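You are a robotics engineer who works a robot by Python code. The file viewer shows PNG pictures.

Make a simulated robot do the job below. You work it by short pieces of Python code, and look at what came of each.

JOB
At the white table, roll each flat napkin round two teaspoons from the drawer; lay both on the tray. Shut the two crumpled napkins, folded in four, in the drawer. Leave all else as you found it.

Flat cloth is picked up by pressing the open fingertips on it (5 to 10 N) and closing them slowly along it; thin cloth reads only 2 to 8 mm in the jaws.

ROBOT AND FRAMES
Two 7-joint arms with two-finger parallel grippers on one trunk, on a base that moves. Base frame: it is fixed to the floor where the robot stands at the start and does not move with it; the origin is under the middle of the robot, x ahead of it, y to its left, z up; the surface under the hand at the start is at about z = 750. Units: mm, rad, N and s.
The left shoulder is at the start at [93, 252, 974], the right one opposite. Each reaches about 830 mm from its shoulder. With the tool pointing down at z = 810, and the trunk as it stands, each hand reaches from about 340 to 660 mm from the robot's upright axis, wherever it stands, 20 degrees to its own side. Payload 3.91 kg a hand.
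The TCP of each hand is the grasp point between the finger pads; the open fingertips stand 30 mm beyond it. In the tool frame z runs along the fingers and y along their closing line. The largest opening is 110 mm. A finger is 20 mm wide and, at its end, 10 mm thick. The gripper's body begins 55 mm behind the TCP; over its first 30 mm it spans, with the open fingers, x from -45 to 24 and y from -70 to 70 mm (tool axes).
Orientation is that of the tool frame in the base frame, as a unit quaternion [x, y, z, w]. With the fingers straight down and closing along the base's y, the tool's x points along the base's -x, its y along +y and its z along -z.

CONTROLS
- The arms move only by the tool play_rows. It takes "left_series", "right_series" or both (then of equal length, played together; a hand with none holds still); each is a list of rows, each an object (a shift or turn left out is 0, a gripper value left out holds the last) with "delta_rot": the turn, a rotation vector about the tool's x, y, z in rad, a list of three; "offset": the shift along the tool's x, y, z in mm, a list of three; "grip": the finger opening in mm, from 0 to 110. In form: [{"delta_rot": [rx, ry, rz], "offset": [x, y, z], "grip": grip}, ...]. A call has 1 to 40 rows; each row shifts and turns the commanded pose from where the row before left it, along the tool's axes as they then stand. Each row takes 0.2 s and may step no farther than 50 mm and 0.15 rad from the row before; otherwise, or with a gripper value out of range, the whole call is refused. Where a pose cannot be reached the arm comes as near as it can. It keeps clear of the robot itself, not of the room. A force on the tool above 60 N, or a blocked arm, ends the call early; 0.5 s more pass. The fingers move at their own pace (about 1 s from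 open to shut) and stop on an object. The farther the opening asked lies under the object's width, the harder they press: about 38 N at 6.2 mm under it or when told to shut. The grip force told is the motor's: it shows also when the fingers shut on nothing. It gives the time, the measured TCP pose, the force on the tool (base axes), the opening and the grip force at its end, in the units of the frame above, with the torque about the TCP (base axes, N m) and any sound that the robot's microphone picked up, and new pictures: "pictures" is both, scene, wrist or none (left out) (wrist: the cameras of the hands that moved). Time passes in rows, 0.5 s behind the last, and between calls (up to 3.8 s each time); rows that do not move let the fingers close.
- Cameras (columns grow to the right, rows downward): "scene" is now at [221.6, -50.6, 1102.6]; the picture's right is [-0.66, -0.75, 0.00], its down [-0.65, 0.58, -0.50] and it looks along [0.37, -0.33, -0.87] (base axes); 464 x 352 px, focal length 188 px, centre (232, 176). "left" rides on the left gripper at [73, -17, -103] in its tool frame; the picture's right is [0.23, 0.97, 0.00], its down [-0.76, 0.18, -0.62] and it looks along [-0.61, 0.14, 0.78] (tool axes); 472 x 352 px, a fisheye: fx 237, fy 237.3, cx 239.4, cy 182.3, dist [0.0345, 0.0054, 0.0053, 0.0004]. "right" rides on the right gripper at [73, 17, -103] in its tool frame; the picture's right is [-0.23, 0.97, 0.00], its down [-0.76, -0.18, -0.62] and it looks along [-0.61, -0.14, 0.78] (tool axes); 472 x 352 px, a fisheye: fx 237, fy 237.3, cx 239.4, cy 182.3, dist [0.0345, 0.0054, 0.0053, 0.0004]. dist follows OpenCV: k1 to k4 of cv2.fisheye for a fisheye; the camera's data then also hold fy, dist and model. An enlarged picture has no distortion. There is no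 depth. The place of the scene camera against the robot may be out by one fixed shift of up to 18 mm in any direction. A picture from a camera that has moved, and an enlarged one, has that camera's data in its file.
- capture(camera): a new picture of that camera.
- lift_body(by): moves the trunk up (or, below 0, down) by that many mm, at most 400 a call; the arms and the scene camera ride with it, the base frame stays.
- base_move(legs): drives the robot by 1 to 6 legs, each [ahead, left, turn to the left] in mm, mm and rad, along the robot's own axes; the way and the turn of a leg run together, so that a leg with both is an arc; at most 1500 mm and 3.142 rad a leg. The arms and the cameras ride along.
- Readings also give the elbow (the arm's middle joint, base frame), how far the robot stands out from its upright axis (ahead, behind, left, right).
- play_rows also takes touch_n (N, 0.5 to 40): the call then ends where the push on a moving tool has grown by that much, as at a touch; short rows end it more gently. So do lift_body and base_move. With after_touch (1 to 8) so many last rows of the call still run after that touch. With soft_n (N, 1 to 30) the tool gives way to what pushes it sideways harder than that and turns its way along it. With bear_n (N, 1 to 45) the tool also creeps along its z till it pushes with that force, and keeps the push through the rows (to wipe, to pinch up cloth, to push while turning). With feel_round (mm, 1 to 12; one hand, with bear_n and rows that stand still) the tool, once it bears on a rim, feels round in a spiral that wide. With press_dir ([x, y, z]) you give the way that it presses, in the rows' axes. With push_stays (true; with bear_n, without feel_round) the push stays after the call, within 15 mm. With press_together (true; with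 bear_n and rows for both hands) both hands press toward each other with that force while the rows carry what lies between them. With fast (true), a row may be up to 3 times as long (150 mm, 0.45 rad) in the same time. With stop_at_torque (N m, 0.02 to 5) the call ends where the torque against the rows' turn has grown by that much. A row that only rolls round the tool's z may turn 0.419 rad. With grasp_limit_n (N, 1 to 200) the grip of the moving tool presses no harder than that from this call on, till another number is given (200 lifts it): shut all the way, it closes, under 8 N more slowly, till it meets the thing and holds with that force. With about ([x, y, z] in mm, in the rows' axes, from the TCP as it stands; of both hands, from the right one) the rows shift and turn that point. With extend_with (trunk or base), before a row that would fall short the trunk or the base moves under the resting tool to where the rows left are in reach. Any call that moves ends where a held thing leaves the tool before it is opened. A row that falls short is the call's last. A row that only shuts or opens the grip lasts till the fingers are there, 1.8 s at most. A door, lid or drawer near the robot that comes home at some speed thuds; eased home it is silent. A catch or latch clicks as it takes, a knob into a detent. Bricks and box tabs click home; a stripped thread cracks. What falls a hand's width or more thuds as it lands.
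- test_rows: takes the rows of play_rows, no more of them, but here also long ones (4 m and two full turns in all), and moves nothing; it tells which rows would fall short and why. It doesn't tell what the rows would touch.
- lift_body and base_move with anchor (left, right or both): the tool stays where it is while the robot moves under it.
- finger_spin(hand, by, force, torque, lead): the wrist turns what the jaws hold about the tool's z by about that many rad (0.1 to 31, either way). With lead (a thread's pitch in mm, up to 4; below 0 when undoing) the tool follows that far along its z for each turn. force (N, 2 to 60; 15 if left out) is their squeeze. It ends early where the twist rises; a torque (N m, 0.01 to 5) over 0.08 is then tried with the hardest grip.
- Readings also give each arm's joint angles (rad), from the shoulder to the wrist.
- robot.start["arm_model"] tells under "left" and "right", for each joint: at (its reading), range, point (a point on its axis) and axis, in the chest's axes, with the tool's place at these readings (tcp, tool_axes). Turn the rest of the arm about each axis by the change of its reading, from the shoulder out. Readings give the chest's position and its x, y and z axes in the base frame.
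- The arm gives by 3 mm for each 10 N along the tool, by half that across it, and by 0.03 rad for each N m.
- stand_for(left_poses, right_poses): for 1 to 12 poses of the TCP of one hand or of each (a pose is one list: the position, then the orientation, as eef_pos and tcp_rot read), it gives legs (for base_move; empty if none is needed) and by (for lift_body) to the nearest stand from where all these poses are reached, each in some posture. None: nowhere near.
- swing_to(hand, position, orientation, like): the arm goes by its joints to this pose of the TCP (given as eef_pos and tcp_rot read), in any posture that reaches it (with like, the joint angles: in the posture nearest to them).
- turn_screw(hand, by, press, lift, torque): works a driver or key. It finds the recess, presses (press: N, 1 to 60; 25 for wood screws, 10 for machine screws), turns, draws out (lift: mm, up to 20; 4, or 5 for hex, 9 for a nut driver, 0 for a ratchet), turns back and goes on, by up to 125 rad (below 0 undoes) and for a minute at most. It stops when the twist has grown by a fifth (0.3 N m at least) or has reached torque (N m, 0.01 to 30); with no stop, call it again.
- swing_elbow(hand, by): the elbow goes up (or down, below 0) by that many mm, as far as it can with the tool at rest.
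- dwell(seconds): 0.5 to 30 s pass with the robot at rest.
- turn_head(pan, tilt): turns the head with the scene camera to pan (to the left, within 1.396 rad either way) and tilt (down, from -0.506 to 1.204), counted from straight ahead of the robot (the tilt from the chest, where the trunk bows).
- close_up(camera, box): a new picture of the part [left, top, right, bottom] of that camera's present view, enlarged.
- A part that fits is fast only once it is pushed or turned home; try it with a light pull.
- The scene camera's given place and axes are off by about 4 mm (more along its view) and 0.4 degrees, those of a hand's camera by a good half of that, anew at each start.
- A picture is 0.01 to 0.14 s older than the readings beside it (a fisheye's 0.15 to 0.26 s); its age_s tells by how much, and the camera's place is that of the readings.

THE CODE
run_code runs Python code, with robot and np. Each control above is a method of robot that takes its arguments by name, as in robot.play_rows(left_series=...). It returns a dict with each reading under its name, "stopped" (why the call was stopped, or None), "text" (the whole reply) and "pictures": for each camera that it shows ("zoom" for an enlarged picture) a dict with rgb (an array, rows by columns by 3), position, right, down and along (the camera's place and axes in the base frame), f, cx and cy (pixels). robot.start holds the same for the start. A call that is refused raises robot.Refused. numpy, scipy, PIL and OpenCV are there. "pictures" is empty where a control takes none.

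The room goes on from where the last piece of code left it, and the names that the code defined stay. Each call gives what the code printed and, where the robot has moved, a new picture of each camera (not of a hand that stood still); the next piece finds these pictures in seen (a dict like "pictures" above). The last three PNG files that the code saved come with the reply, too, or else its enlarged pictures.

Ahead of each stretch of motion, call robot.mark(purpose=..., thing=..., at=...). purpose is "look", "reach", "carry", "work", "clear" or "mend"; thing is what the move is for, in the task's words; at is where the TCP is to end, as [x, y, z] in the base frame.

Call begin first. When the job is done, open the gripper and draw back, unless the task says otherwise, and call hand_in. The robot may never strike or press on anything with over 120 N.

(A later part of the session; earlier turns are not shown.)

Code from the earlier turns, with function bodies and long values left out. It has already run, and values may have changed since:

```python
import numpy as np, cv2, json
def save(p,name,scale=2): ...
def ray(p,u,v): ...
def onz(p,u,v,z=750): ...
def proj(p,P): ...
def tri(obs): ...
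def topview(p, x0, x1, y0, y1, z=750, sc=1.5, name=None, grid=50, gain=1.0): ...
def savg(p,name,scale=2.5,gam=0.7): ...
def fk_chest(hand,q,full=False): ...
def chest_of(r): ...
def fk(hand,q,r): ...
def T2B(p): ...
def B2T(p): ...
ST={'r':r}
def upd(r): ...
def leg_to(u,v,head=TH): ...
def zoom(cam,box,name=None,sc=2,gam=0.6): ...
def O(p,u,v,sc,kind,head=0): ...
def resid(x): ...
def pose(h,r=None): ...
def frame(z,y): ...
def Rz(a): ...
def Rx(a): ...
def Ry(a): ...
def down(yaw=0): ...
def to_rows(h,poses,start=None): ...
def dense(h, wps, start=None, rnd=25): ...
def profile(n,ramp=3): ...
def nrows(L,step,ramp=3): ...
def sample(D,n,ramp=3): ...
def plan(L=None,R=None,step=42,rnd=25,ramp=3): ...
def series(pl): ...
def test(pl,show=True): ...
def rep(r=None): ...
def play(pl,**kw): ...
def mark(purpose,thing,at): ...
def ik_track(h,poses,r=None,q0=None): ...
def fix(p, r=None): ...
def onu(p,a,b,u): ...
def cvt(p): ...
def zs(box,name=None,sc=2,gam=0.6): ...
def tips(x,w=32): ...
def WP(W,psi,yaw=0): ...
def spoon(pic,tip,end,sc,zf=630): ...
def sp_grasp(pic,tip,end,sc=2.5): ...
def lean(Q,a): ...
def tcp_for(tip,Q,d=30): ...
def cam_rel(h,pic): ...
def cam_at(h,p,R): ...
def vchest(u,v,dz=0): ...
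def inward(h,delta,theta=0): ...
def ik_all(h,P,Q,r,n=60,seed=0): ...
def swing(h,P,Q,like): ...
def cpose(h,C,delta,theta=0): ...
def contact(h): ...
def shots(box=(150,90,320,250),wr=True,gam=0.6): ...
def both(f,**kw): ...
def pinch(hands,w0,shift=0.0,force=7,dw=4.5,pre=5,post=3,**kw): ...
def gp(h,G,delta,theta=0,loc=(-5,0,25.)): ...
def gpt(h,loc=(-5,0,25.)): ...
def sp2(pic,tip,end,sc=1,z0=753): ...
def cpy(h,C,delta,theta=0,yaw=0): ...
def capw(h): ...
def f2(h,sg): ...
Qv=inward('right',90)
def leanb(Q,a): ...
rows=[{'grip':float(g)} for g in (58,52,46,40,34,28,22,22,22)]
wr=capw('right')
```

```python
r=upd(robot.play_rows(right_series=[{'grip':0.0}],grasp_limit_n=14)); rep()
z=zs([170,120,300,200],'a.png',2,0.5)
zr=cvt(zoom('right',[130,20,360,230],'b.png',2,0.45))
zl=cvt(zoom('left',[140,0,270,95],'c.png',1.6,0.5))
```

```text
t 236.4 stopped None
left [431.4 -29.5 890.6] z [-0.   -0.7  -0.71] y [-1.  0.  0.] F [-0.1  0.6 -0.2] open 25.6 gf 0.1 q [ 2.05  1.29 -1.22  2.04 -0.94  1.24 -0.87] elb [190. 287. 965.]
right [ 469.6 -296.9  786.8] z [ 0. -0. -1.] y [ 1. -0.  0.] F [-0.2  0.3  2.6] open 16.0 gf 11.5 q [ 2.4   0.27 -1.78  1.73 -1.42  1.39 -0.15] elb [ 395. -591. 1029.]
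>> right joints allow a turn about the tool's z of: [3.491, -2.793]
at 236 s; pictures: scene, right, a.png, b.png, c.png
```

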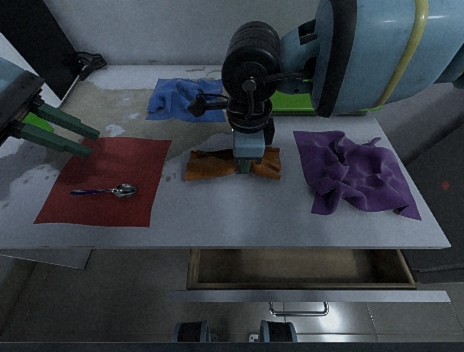

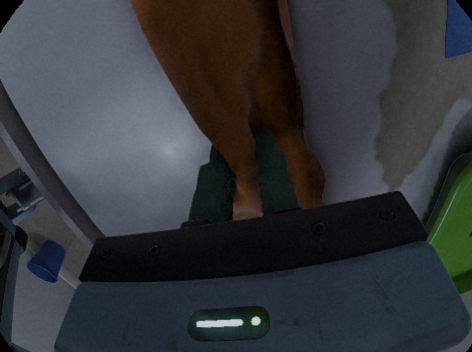

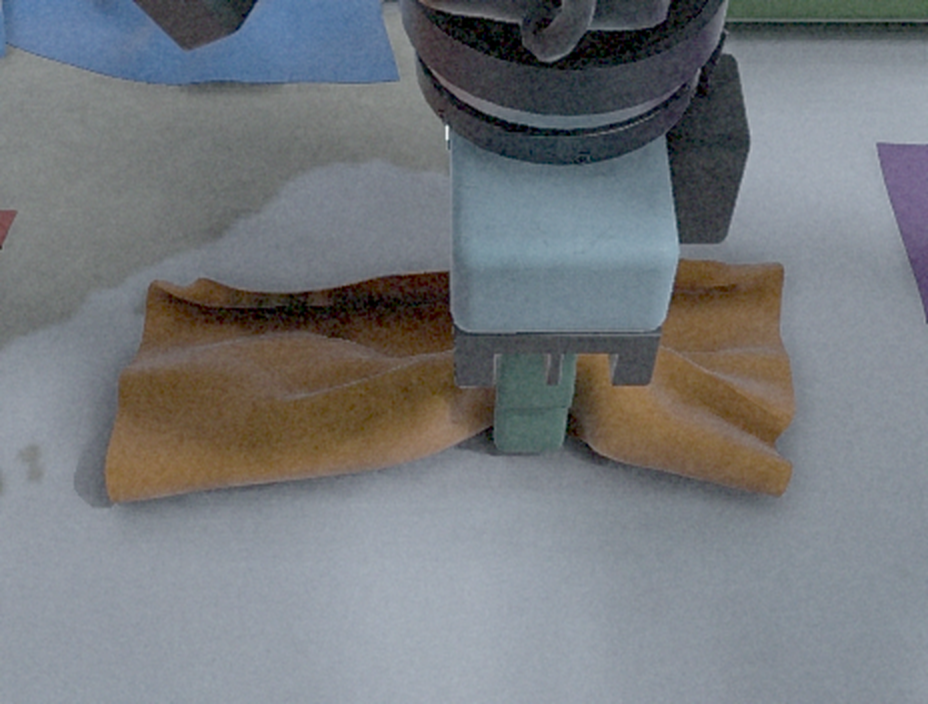

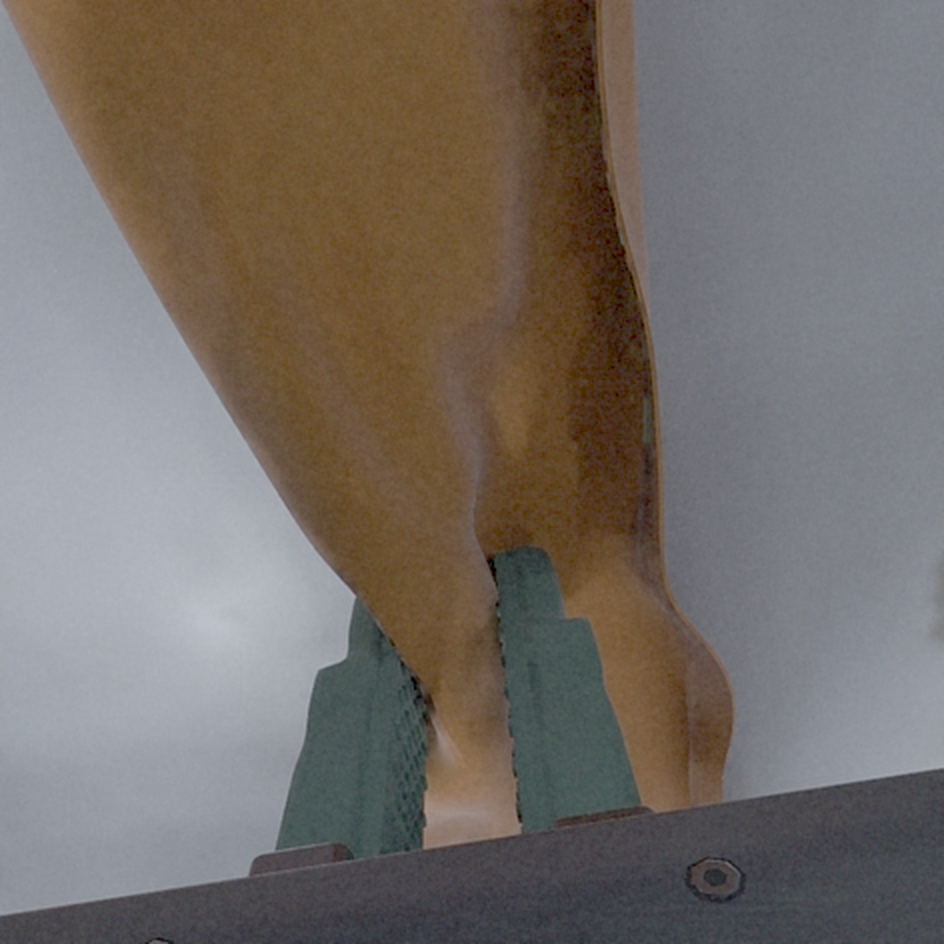

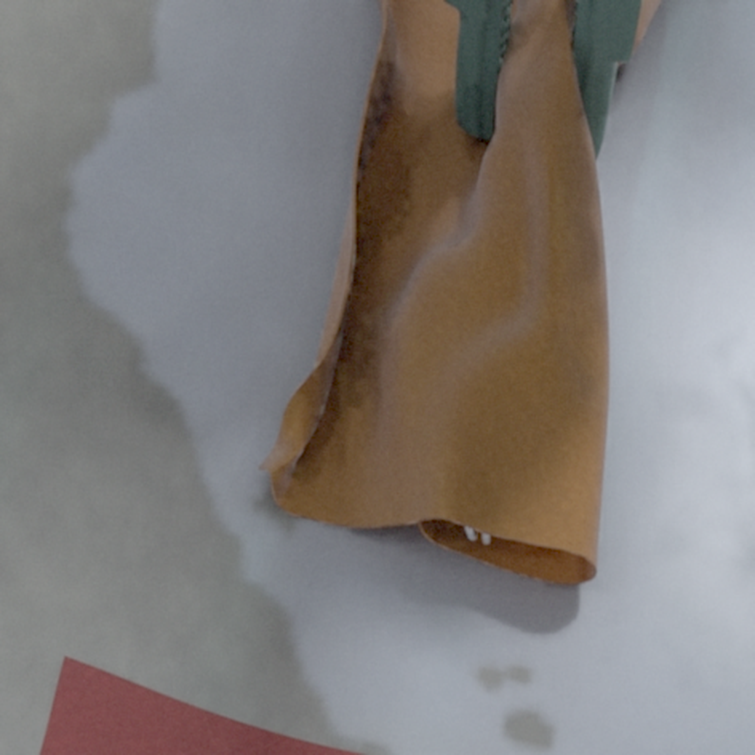

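```python
mark('carry','orange napkin roll',(745,-467,790))
play(plan(R=[((470,-297,850),Qv,None)],step=14)); rep()
z=zs([160,100,310,200],'a.png',2,0.5)
zl=cvt(zoom('left',[110,0,290,110],'c.png',1.8,0.5))
```

```text
t 238.4 stopped None
left [431.6 -29.5 890.6] z [-0.   -0.7  -0.71] y [-1.  0.  0.] F [ 0.3  0.7 -0.1] open 25.6 gf 0.1 q [ 2.05  1.29 -1.22  2.04 -0.94  1.24 -0.87] elb [190. 287. 965.]
right [ 470.  -296.7  848.9] z [ 0. -0. -1.] y [1. 0. 0.] F [-0.1  0.4 -0.7] open 13.4 gf 11.8 q [ 2.49  0.28 -1.7   1.7  -1.32  1.49 -0.18] elb [ 389. -593. 1058.]
>> right joints allow a turn about the tool's z of: [3.491, -2.793]
at 239 s; pictures: scene, right, a.png, c.png
```

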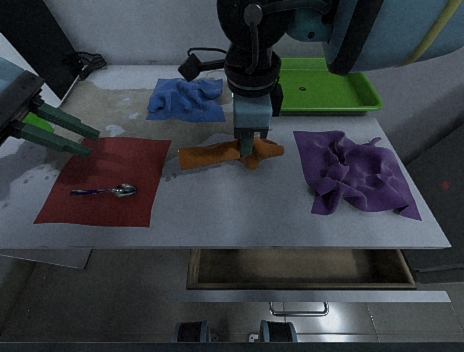

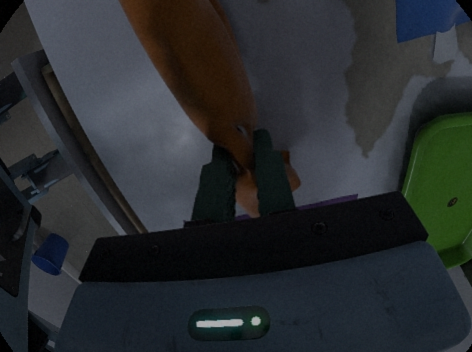

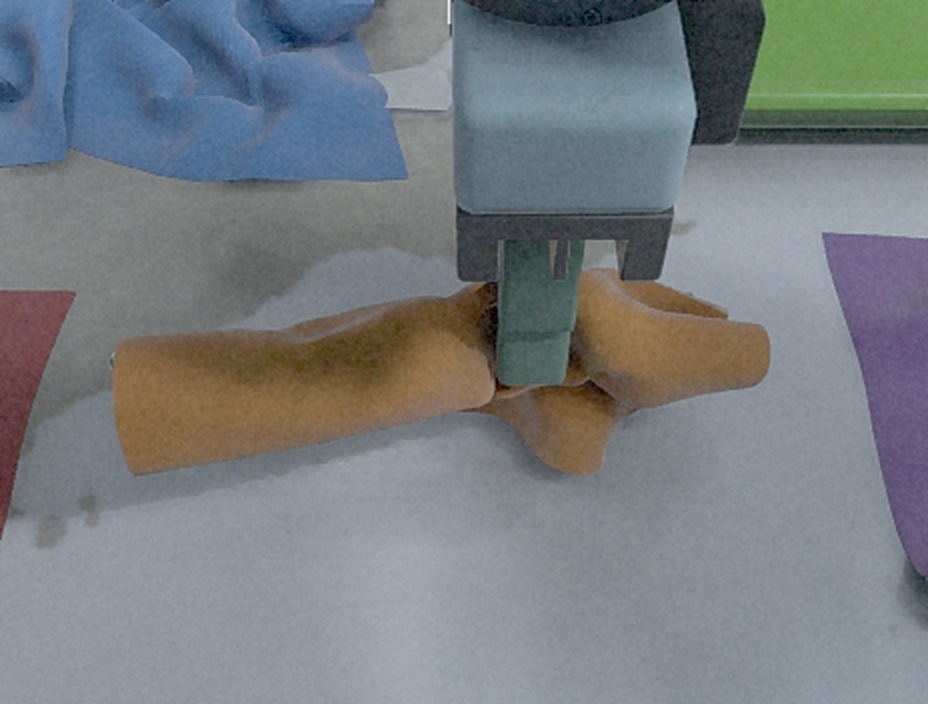

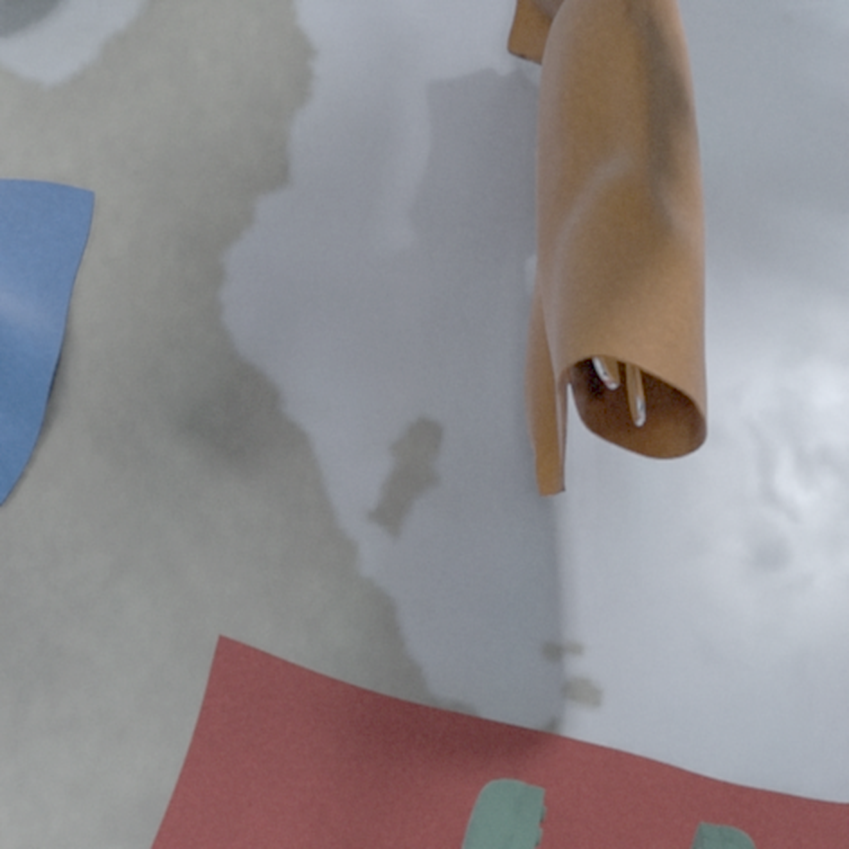

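```python
zr=cvt(zoom('right',[150,40,340,230],'b.png',2,0.45))
print(zl['rgb'].shape, z['rgb'].shape)
# handle end: left zoom (638,420)/1.8 ; scene zoom (111,360)/2
print(tri([(zl,638/1.8,420/1.8),(z,111/2,360/2)]))
print(tri([(zl,610/1.8,385/1.8),(z,111/2,360/2)]))
print('tube bottom',tri([(zl,680/1.8,458/1.8),(z,140/2,472/2)]))
print('tube top',tri([(zl,605/1.8,355/1.8),(z,120/2,342/2)]))
print(B2T(ST['r']['right_wrist_torque']), ST['r']['right_wrist_torque'])
```

```text
(472, 472, 3) (352, 464, 3)
(array([ 446.45677288, -173.08221824,  832.33942661]), [np.float64(6.382583772395265), np.float64(6.382583772395299)])
(array([ 451.03135763, -175.11953197,  832.94154653]), [np.float64(1.6898376809343039), np.float64(1.6898376809342444)])
tube bottom (array([ 428.94333056, -181.3685758 ,  808.6480118 ]), [np.float64(1.1918213034185714), np.float64(1.1918213034185121)])
tube top (array([ 453.55816282, -178.31288362,  837.4901315 ]), [np.float64(1.9737863371266027), np.float64(1.9737863371264168)])
[-0.0492276  -0.00875464  0.        ] [-0.05, 0.0, 0.0]
at 241 s; pictures: b.png
```

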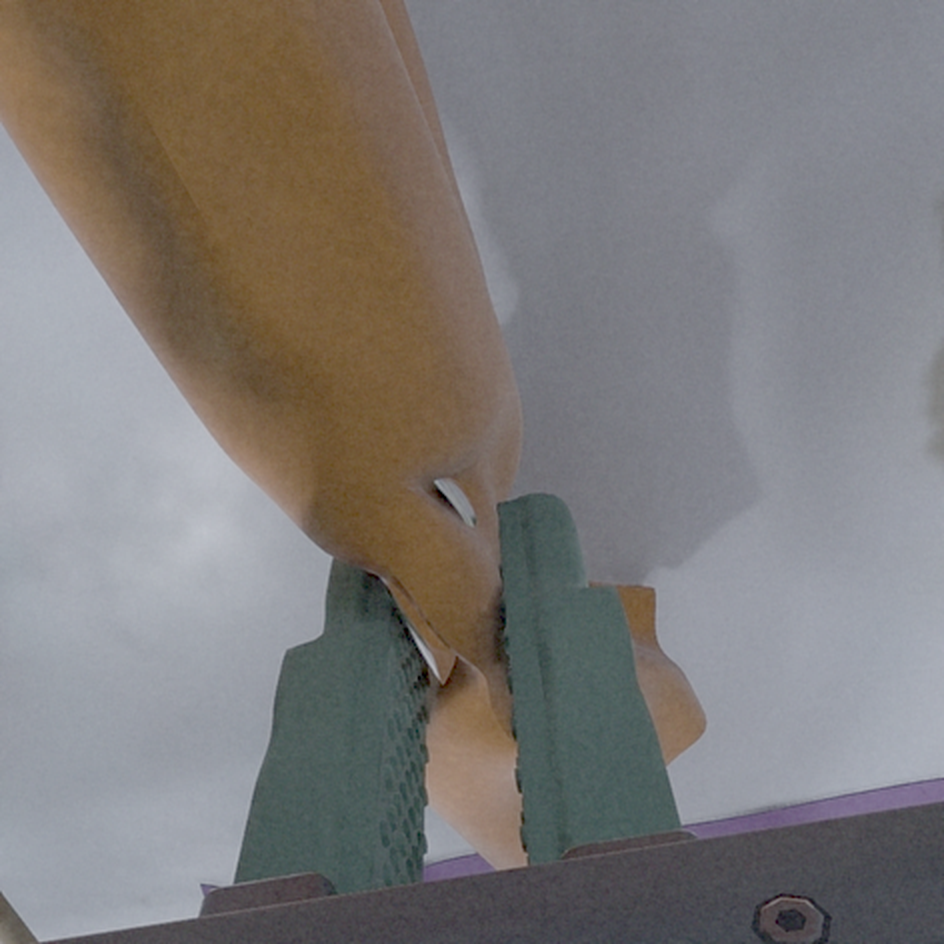

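```python
YW=np.radians(-187)
def Qo(l): return leanb(Rz(YW)@Qv,l)
wp=[]
for f in np.linspace(0,1,9)[1:]:
    zz=850+32*min(1,f*3)
    if f>0.8: zz-= (f-0.8)*40
    wp.append((np.array([470+(797-470)*f,-297+(-468+297)*f,zz]), leanb(Rz(YW*f)@Qv,33*f**2),None))
wp.append(((797,-468,838),Qo(33),None))
pl=plan(R=wp,step=40,rnd=25,ramp=4)
print(len(pl['right']))
t=test(pl)
q=ik_track('right',pl['right']); print(np.round([o[0] for o in q][::5],2), max(o[1] for o in q))
if 'every row' in t['text']:
    play(pl); rep()
    z=zs([230,30,400,150],'a.png',2,0.55)
    wr=capw('right'); savg(wr,'b.png',2,0.5)
```

```text
33
every row is in reach
[[ 2.49  0.28 -1.7   1.7  -1.32  1.49 -0.16]
 [ 2.52  0.31 -1.73  1.56 -1.3   1.5   0.15]
 [ 2.55  0.31 -1.79  1.38 -1.3   1.49  0.54]
 [ 2.55  0.29 -1.84  1.19 -1.33  1.43  0.94]
 [ 2.52  0.26 -1.89  1.01 -1.37  1.33  1.37]
 [ 2.48  0.23 -1.91  0.82 -1.42  1.19  1.8 ]
 [ 2.4   0.19 -1.93  0.64 -1.46  1.    2.18]] 0.0009855018491242756
t 247.9 stopped None
left [431.6 -29.7 890.6] z [-0.   -0.7  -0.71] y [-1.  0.  0.] F [0.1 0.6 0.1] open 25.6 gf 0.1 q [ 2.05  1.29 -1.22  2.04 -0.94  1.24 -0.87] elb [190. 287. 965.]
right [ 797.1 -468.9  837.9] z [ 0.55 -0.   -0.84] y [-0.83  0.12 -0.54] F [-0.5  0.1 -0.3] open 13.4 gf 11.4 q [ 2.37  0.2  -1.94  0.66 -1.49  0.96  2.2 ] elb [ 401. -568. 1013.]
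>> right joints allow a turn about the tool's z of: [0.698, -5.061]
at 249 s; pictures: scene, right, a.png, b.png
```

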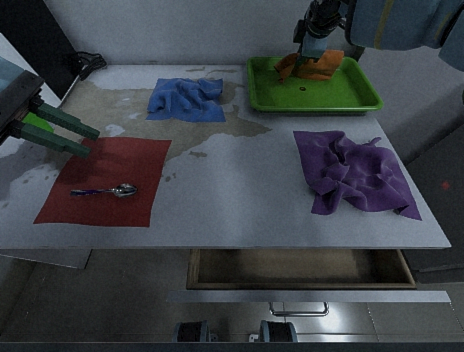

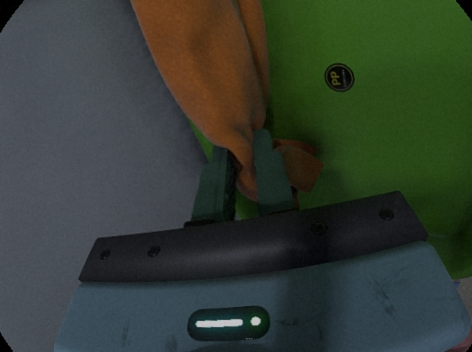

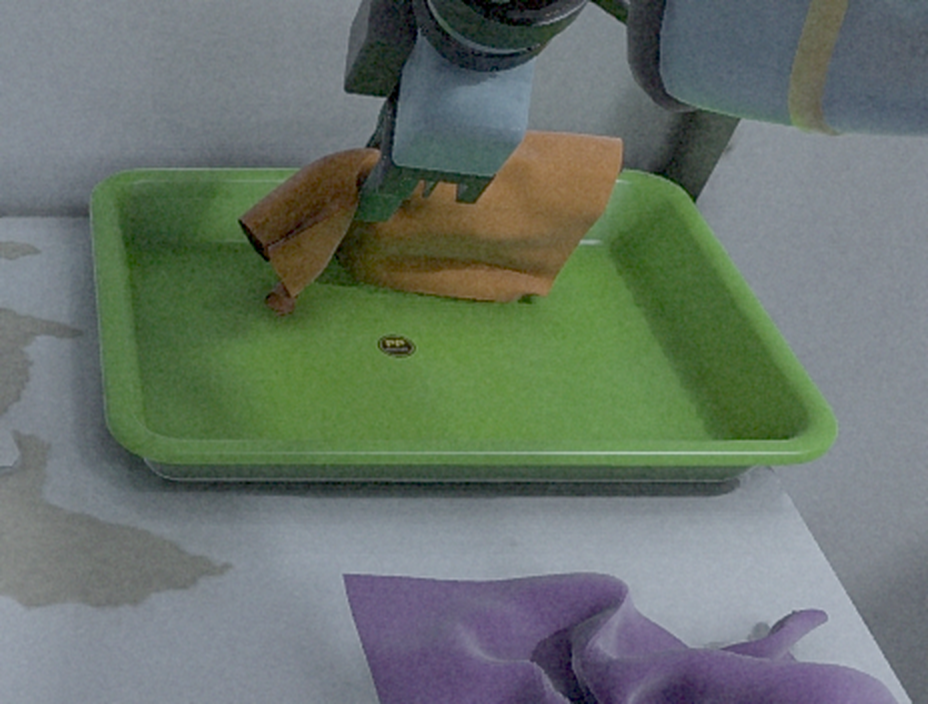

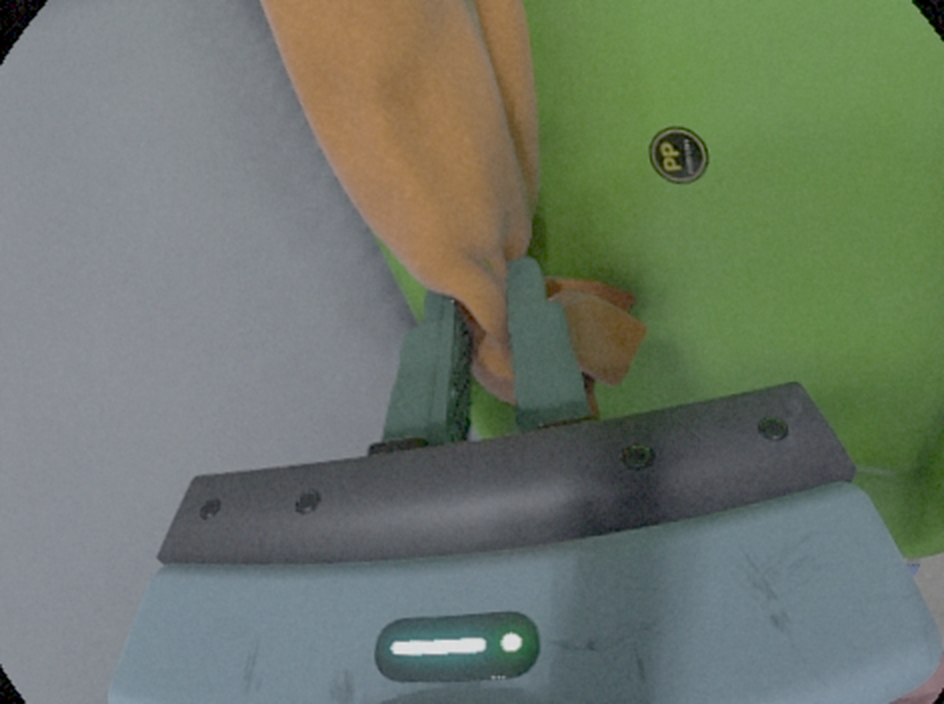

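```python
def onu(p,px,py,u):
    o,d=ray(p,px,py); return o+d*(u-o[0])/d[0]
for nm,(a,b) in dict(hemR=(545,293),hemM=(450,297),hem0=(345,280),hemL=(280,312),endL=(245,222),topR=(620,140)).items():
    print(nm,[onu(z,a/2,b/2,u).round(0) for u in (770,790,810)])
print('floor far',onz(z,300/2,245/2,756),onz(z,600/2,245/2,756),'floor left',onz(z,128/2,250/2,756),'rim',onz(z,130/2,460/2,790),onz(z,820/2,460/2,790),onz(z,110/2,170/2,790))
z2=zs([265,40,355,100],'a.png',2,0.5)
```

```text
hemR [array([ 770., -562.,  781.]), array([ 790., -573.,  769.]), array([ 810., -584.,  758.])]
hemM [array([ 770., -512.,  779.]), array([ 790., -521.,  767.]), array([ 810., -529.,  756.])]
hem0 [array([ 770., -452.,  788.]), array([ 790., -459.,  777.]), array([ 810., -466.,  766.])]
hemL [array([ 770., -421.,  771.]), array([ 790., -427.,  759.]), array([ 810., -433.,  747.])]
endL [array([ 770., -393.,  819.]), array([ 790., -398.,  808.]), array([ 810., -402.,  798.])]
topR [array([ 770., -565.,  856.]), array([ 790., -576.,  847.]), array([ 810., -587.,  838.])]
floor far [ 865.49893246 -450.80153573  756.        ] [ 864.73733314 -633.5962714   756.        ] floor left [ 860.31427259 -345.62222322  756.        ] rim [ 621.5493651  -327.63592541  790.        ] [ 620.26546162 -640.25744175  790.        ] [ 884.40640482 -333.29611647  790.        ]
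at 250 s; pictures: a.png
```

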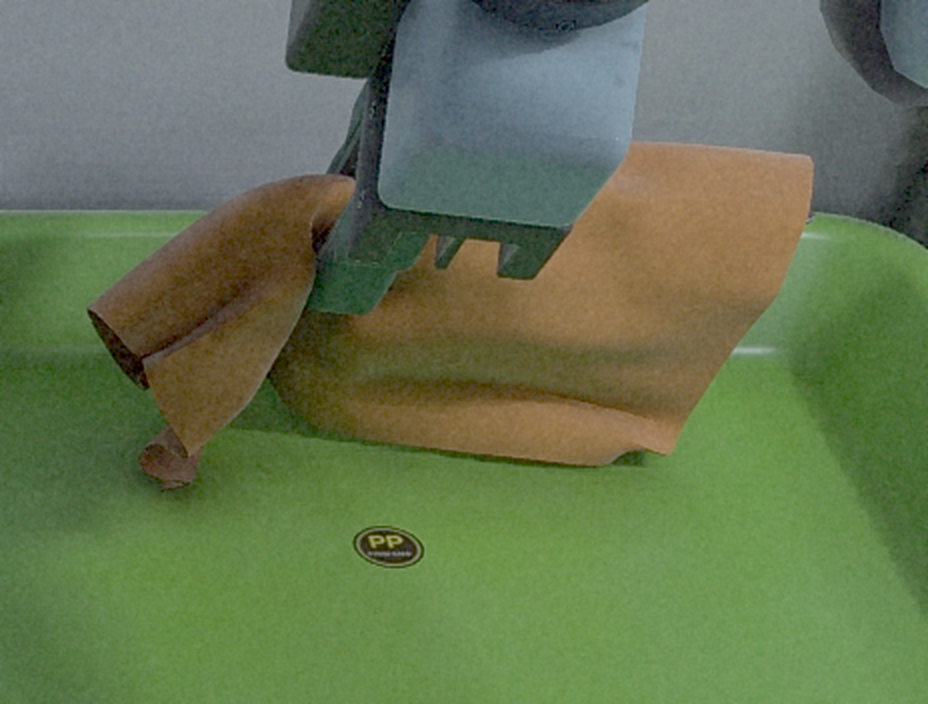

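```python
pl=plan(R=[((778,-469,828),Qo(33),None),((758,-469,812),Qo(30),None),((744,-469,799),Qo(26),None)],step=9,rnd=12)
play(pl); rep()
z2=zs([260,50,360,115],'a.png',2,0.5)
wr=capw('right'); savg(wr,'b.png',2,0.5)
```

```text
t 252.3 stopped None
left [431.5 -29.5 890.5] z [-0.   -0.7  -0.71] y [-1.  0.  0.] F [-0.   0.7  0.1] open 25.6 gf 0.0 q [ 2.05  1.29 -1.22  2.04 -0.94  1.24 -0.87] elb [190. 287. 965.]
right [ 744.4 -467.5  798.7] z [ 0.44 -0.   -0.9 ] y [-0.89  0.13 -0.43] F [-0.2  0.4 -0.4] open 13.4 gf 11.4 q [ 2.41  0.32 -2.02  0.98 -1.48  0.99  2.39] elb [ 393. -609. 1023.]
>> right joints allow a turn about the tool's z of: [0.524, -5.236]
at 253 s; pictures: scene, right, a.png, b.png
```

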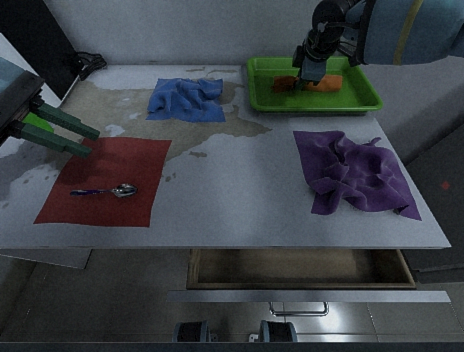

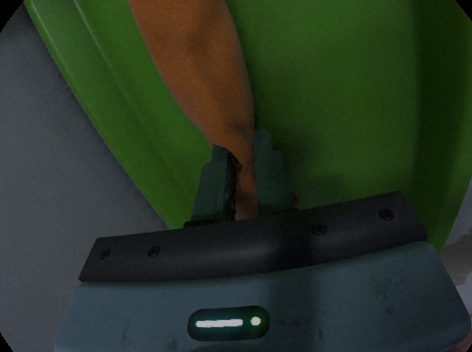

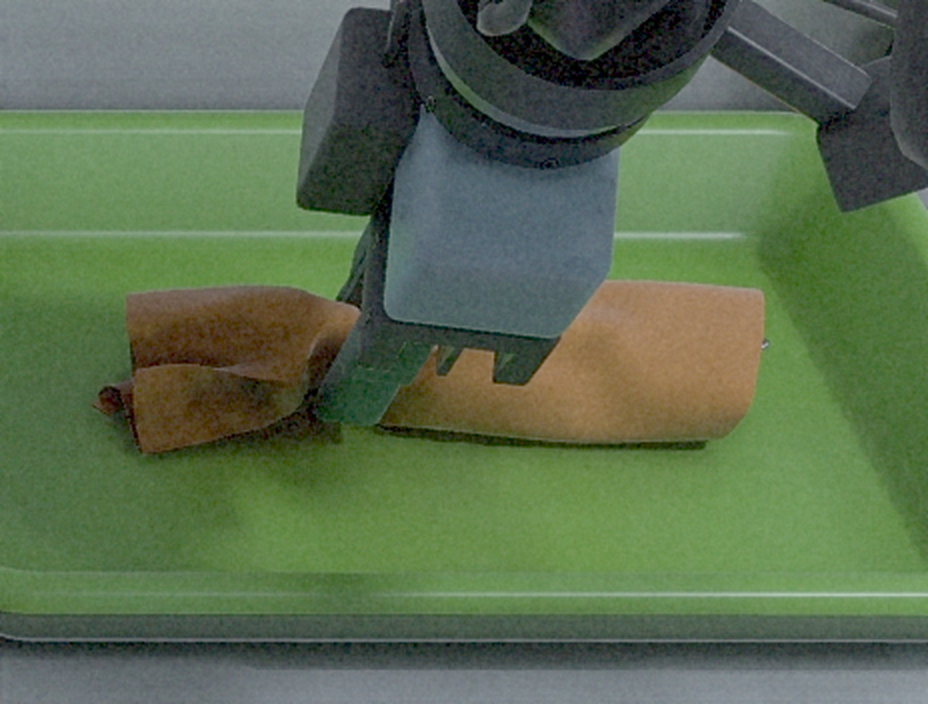

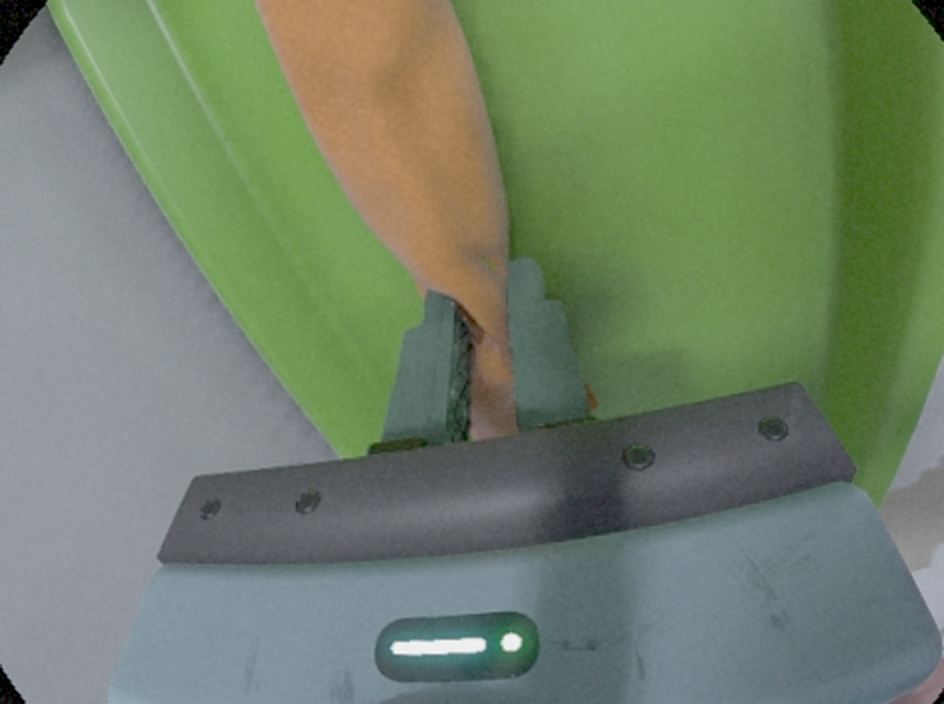

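```python
r=play(plan(R=[((738,-469,785),Qo(22),None)],step=3.2,ramp=1),touch_n=2.5); rep()
mark('clear','orange napkin roll',(700,-469,870))
p,R=pose('right')
rows=[{'grip':float(g),'offset':[float(a) for a in R.T@np.array([0,0,0.7])]} for g in (18,23,28,33,38,43,48,52)]
upd(robot.play_rows(right_series=rows))
p,R=pose('right')
play(plan(R=[(p+np.array([-8,0,30]),R,None),(p+np.array([-35,0,75]),R,None)],step=22)); rep()
z2=zs([260,50,360,115],'a.png',2,0.5)
wr=capw('right'); savg(wr,'b.png',2,0.5)
```

```text
t 258.6 stopped stopped in row 7 (right hand): the force on the tool changed by as much as was asked; the commanded pose now lies on the row's line, as far along as the tool got
left [431.4 -29.5 890.6] z [-0.   -0.7  -0.71] y [-1.  0.  0.] F [0.2 0.6 0. ] open 25.6 gf 0.0 q [ 2.05  1.29 -1.22  2.04 -0.94  1.24 -0.87] elb [190. 287. 965.]
right [ 739.5 -468.9  790.9] z [ 0.39  0.   -0.92] y [-0.91  0.12 -0.39] F [-0.3  0.2  0.8] open 13.4 gf 12.1 q [ 2.39  0.31 -2.    0.94 -1.45  1.03  2.34] elb [ 393. -605. 1018.]
>> right joints allow a turn about the tool's z of: [0.698, -5.236]
>> stopped in row 7 (right hand): the force on the tool changed by as much as was asked; the commanded pose now lies on the row's line, as far along as the tool got
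t 262.4 stopped None
left [431.5 -29.6 890.5] z [-0.   -0.7  -0.71] y [-1.  0.  0.] F [ 0.3  0.8 -0.1] open 25.6 gf 0.0 q [ 2.05  1.29 -1.22  2.04 -0.94  1.24 -0.87] elb [190. 287. 965.]
right [ 705.5 -469.2  870.9] z [ 0.38 -0.   -0.92] y [-0.92  0.12 -0.38] F [0.2 0.1 0. ] open 52.0 gf 0.0 q [ 2.56  0.41 -1.98  1.16 -1.44  1.16  2.42] elb [ 373. -636. 1069.]
>> right joints allow a turn about the tool's z of: [0.524, -5.411]
at 262 s; pictures: scene, right, a.png, b.png
```

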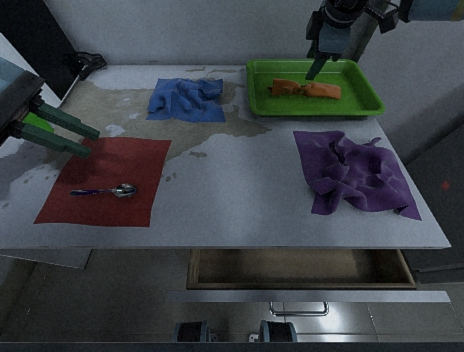

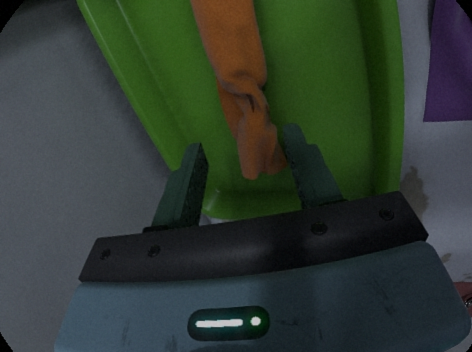

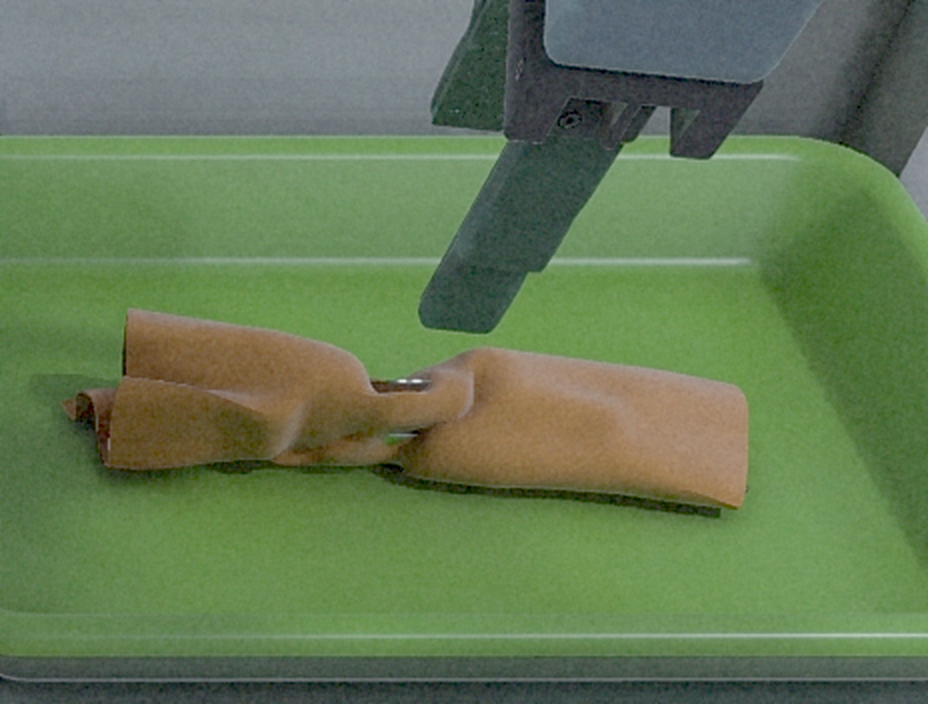

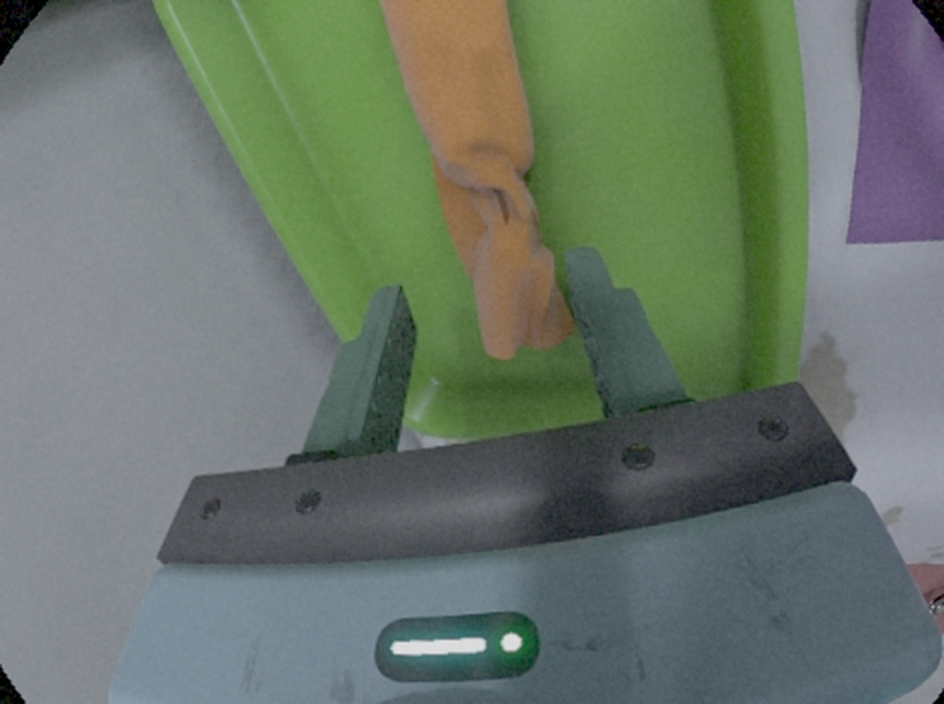

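```python
zr=cvt(zoom('right',[205,55,305,155],'b.png',2,0.45))
z3=zs([280,75,325,105],'c.png',2,0.5)
z=zs([230,30,400,150],'a.png',2,0.55)
```

```text
at 262 s; pictures: b.png, c.png, a.png
```

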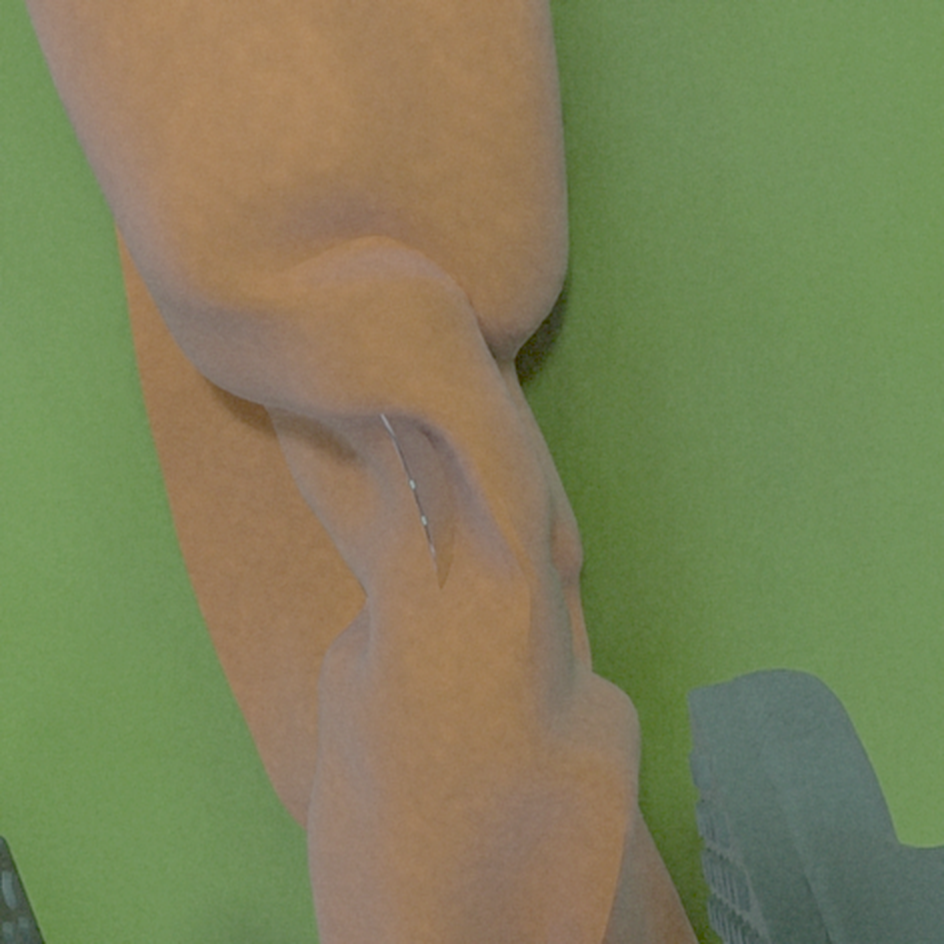

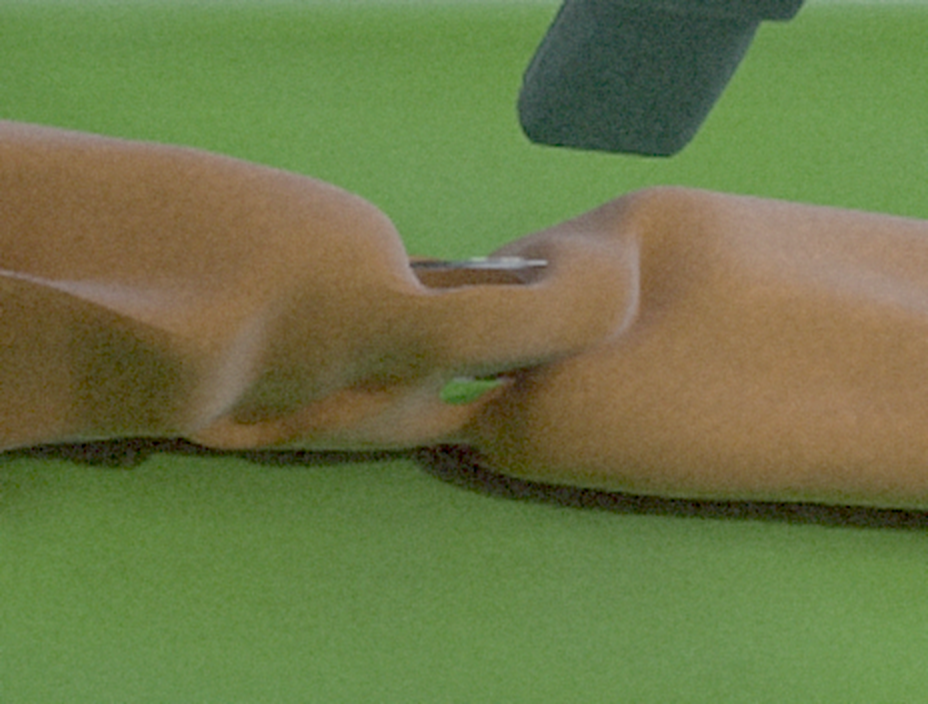

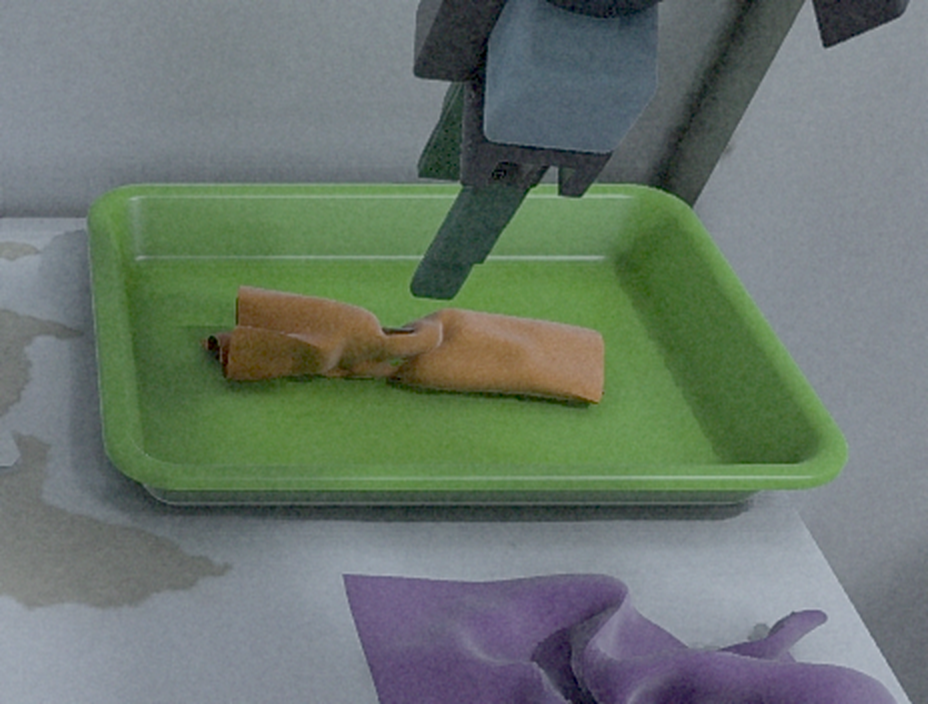

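```python
print('tray rim',onz(z,130/2,487/2,790),onz(z,820/2,487/2,790))
print('roll',onz(z,228/2,380/2,758),onz(z,600/2,403/2,758),onz(z,238/2,287/2,785),onz(z,603/2,335/2,775))
zz=zs([20,120,200,240],'b.png',2,0.55)
topview(zz,300,600,-160,140,z=754,sc=3,name='a.png',grid=20,gain=2)
wl=capw('left')
topview(wl,300,600,-160,140,z=754,sc=3,name='c.png',grid=20,gain=2);
```

```text
tray rim [ 603.53033439 -326.38612705  790.        ] [ 602.31673642 -632.78477246  790.        ]
roll [ 728.40068163 -390.34568263  758.        ] [ 707.82543089 -583.5350865   758.        ] [ 770.15856331 -395.82548514  785.        ] [ 741.54928157 -587.48270623  775.        ]
at 262 s; pictures: b.png, a.png, c.png
```

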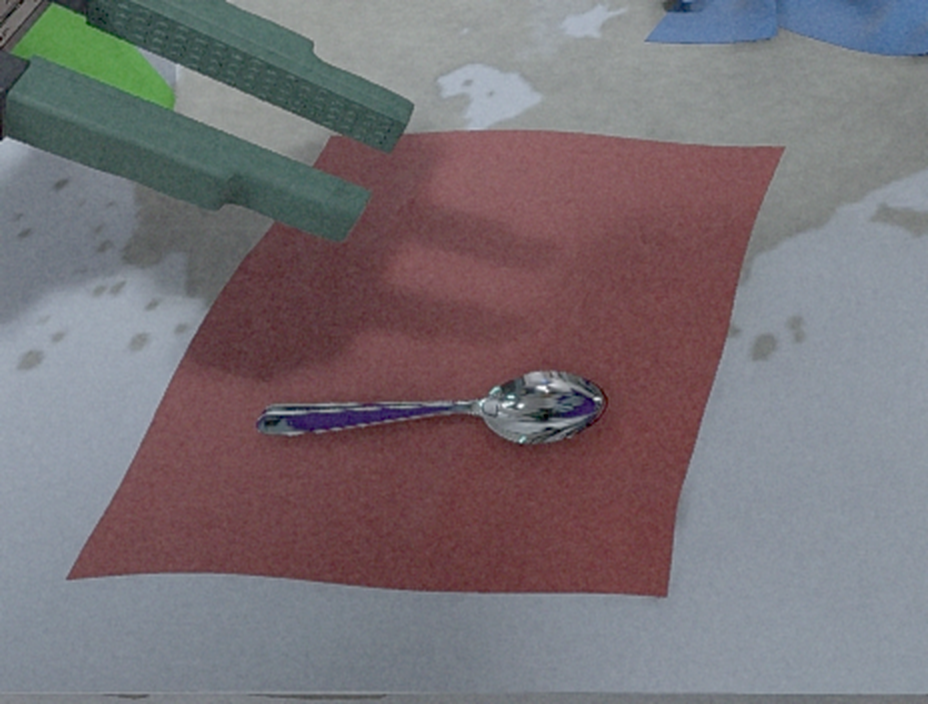

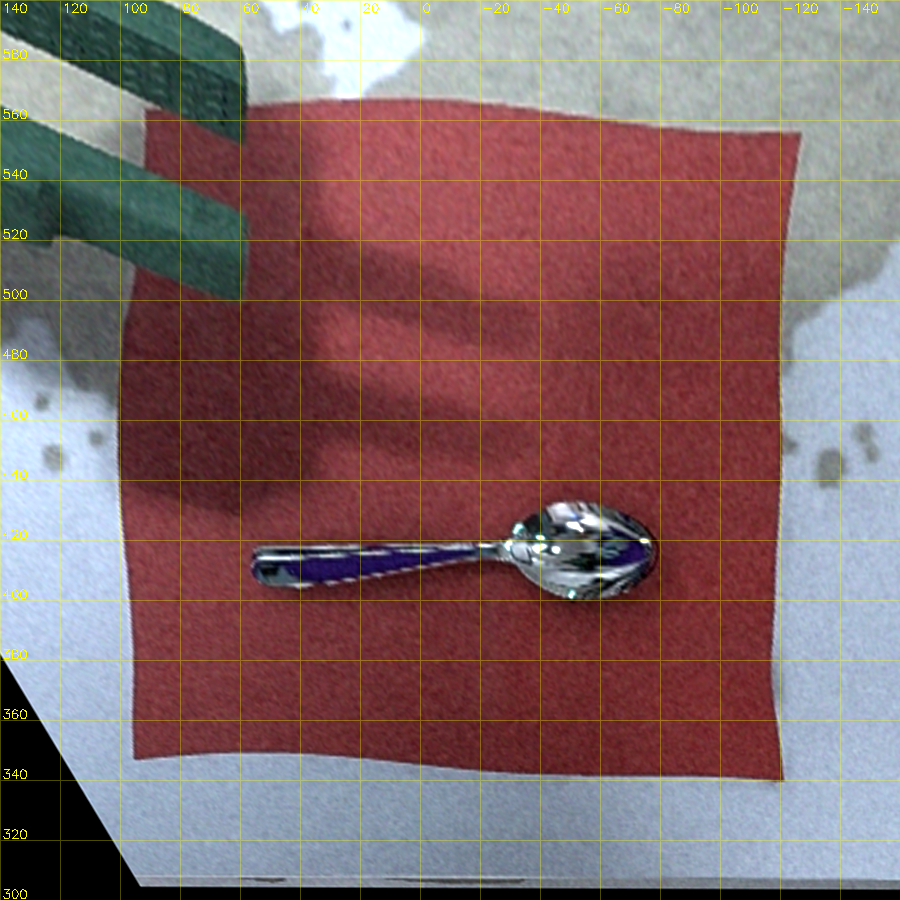

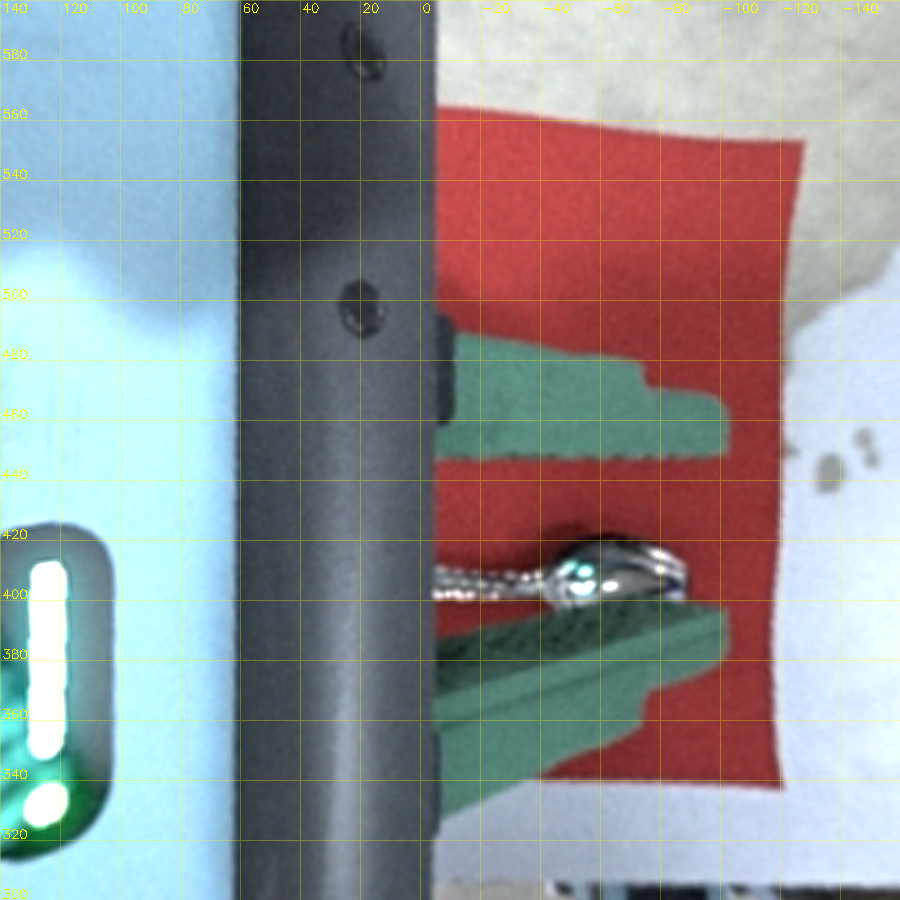

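```python
mark('reach','red napkin',cpose('left',(420,-103,758),45)[0])
p0,R0=pose('right')
Pe,Qe=cpose('right',(390,-450,850),45)
wp=[]
for f in np.linspace(0,1,9)[1:]:
    Q=leanb(Rz(YW*(1-f))@inward('right',90-45*max(0,(f-0.4)/0.6)**1.5),22*(1-f)**2)
    wp.append((p0*(1-f)+Pe*f+np.array([0,0,20*np.sin(np.pi*f)]),Q,24))
pl=plan(L=[(*cpose('left',(420,-103,800),45),40),(*cpose('left',(420,-103,758),45),40)],R=wp,step=47,rnd=25)
print(len(pl['right'])); t=test(pl)
q=ik_track('right',pl['right']); print(np.round([o[0] for o in q][::5],2), max(o[1] for o in q))
if 'every row' in t['text']:
    play(pl); rep()
    wl=capw('left'); savg(wl,'b.png',2,0.6)
```

```text
27
every row is in reach
[[ 2.56  0.41 -1.98  1.17 -1.44  1.17  2.39]
 [ 2.62  0.5  -1.94  1.35 -1.37  1.31  1.85]
 [ 2.66  0.6  -1.89  1.59 -1.33  1.42  1.29]
 [ 2.69  0.77 -1.83  1.94 -1.41  1.37  0.8 ]
 [ 2.62  1.06 -1.75  2.23 -1.39  1.12  0.18]
 [ 2.44  1.26 -1.67  2.26 -1.    0.97 -0.68]] 0.0008497993503660048
t 268.2 stopped None
left [420.1 -88.4 786.4] z [-0.   -0.7  -0.71] y [-1.  0.  0.] F [0.3 0.8 0.2] open 39.6 gf 0.0 q [ 1.85  1.2  -1.32  2.14 -1.19  0.96 -0.82] elb [213. 273. 929.]
right [ 389.8 -465.5  877.9] z [ 0.01  0.71 -0.71] y [ 1.   -0.    0.01] F [-0.2  0.2 -0.2] open 24.0 gf 0.2 q [ 2.33  1.28 -1.57  2.26 -1.    0.99 -0.72] elb [ 195. -839.  989.]
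>> left joints allow a turn about the tool's z of: [2.094, -3.84]
>> right joints allow a turn about the tool's z of: [3.84, -2.269]
at 268 s; pictures: scene, right, left, b.png
```

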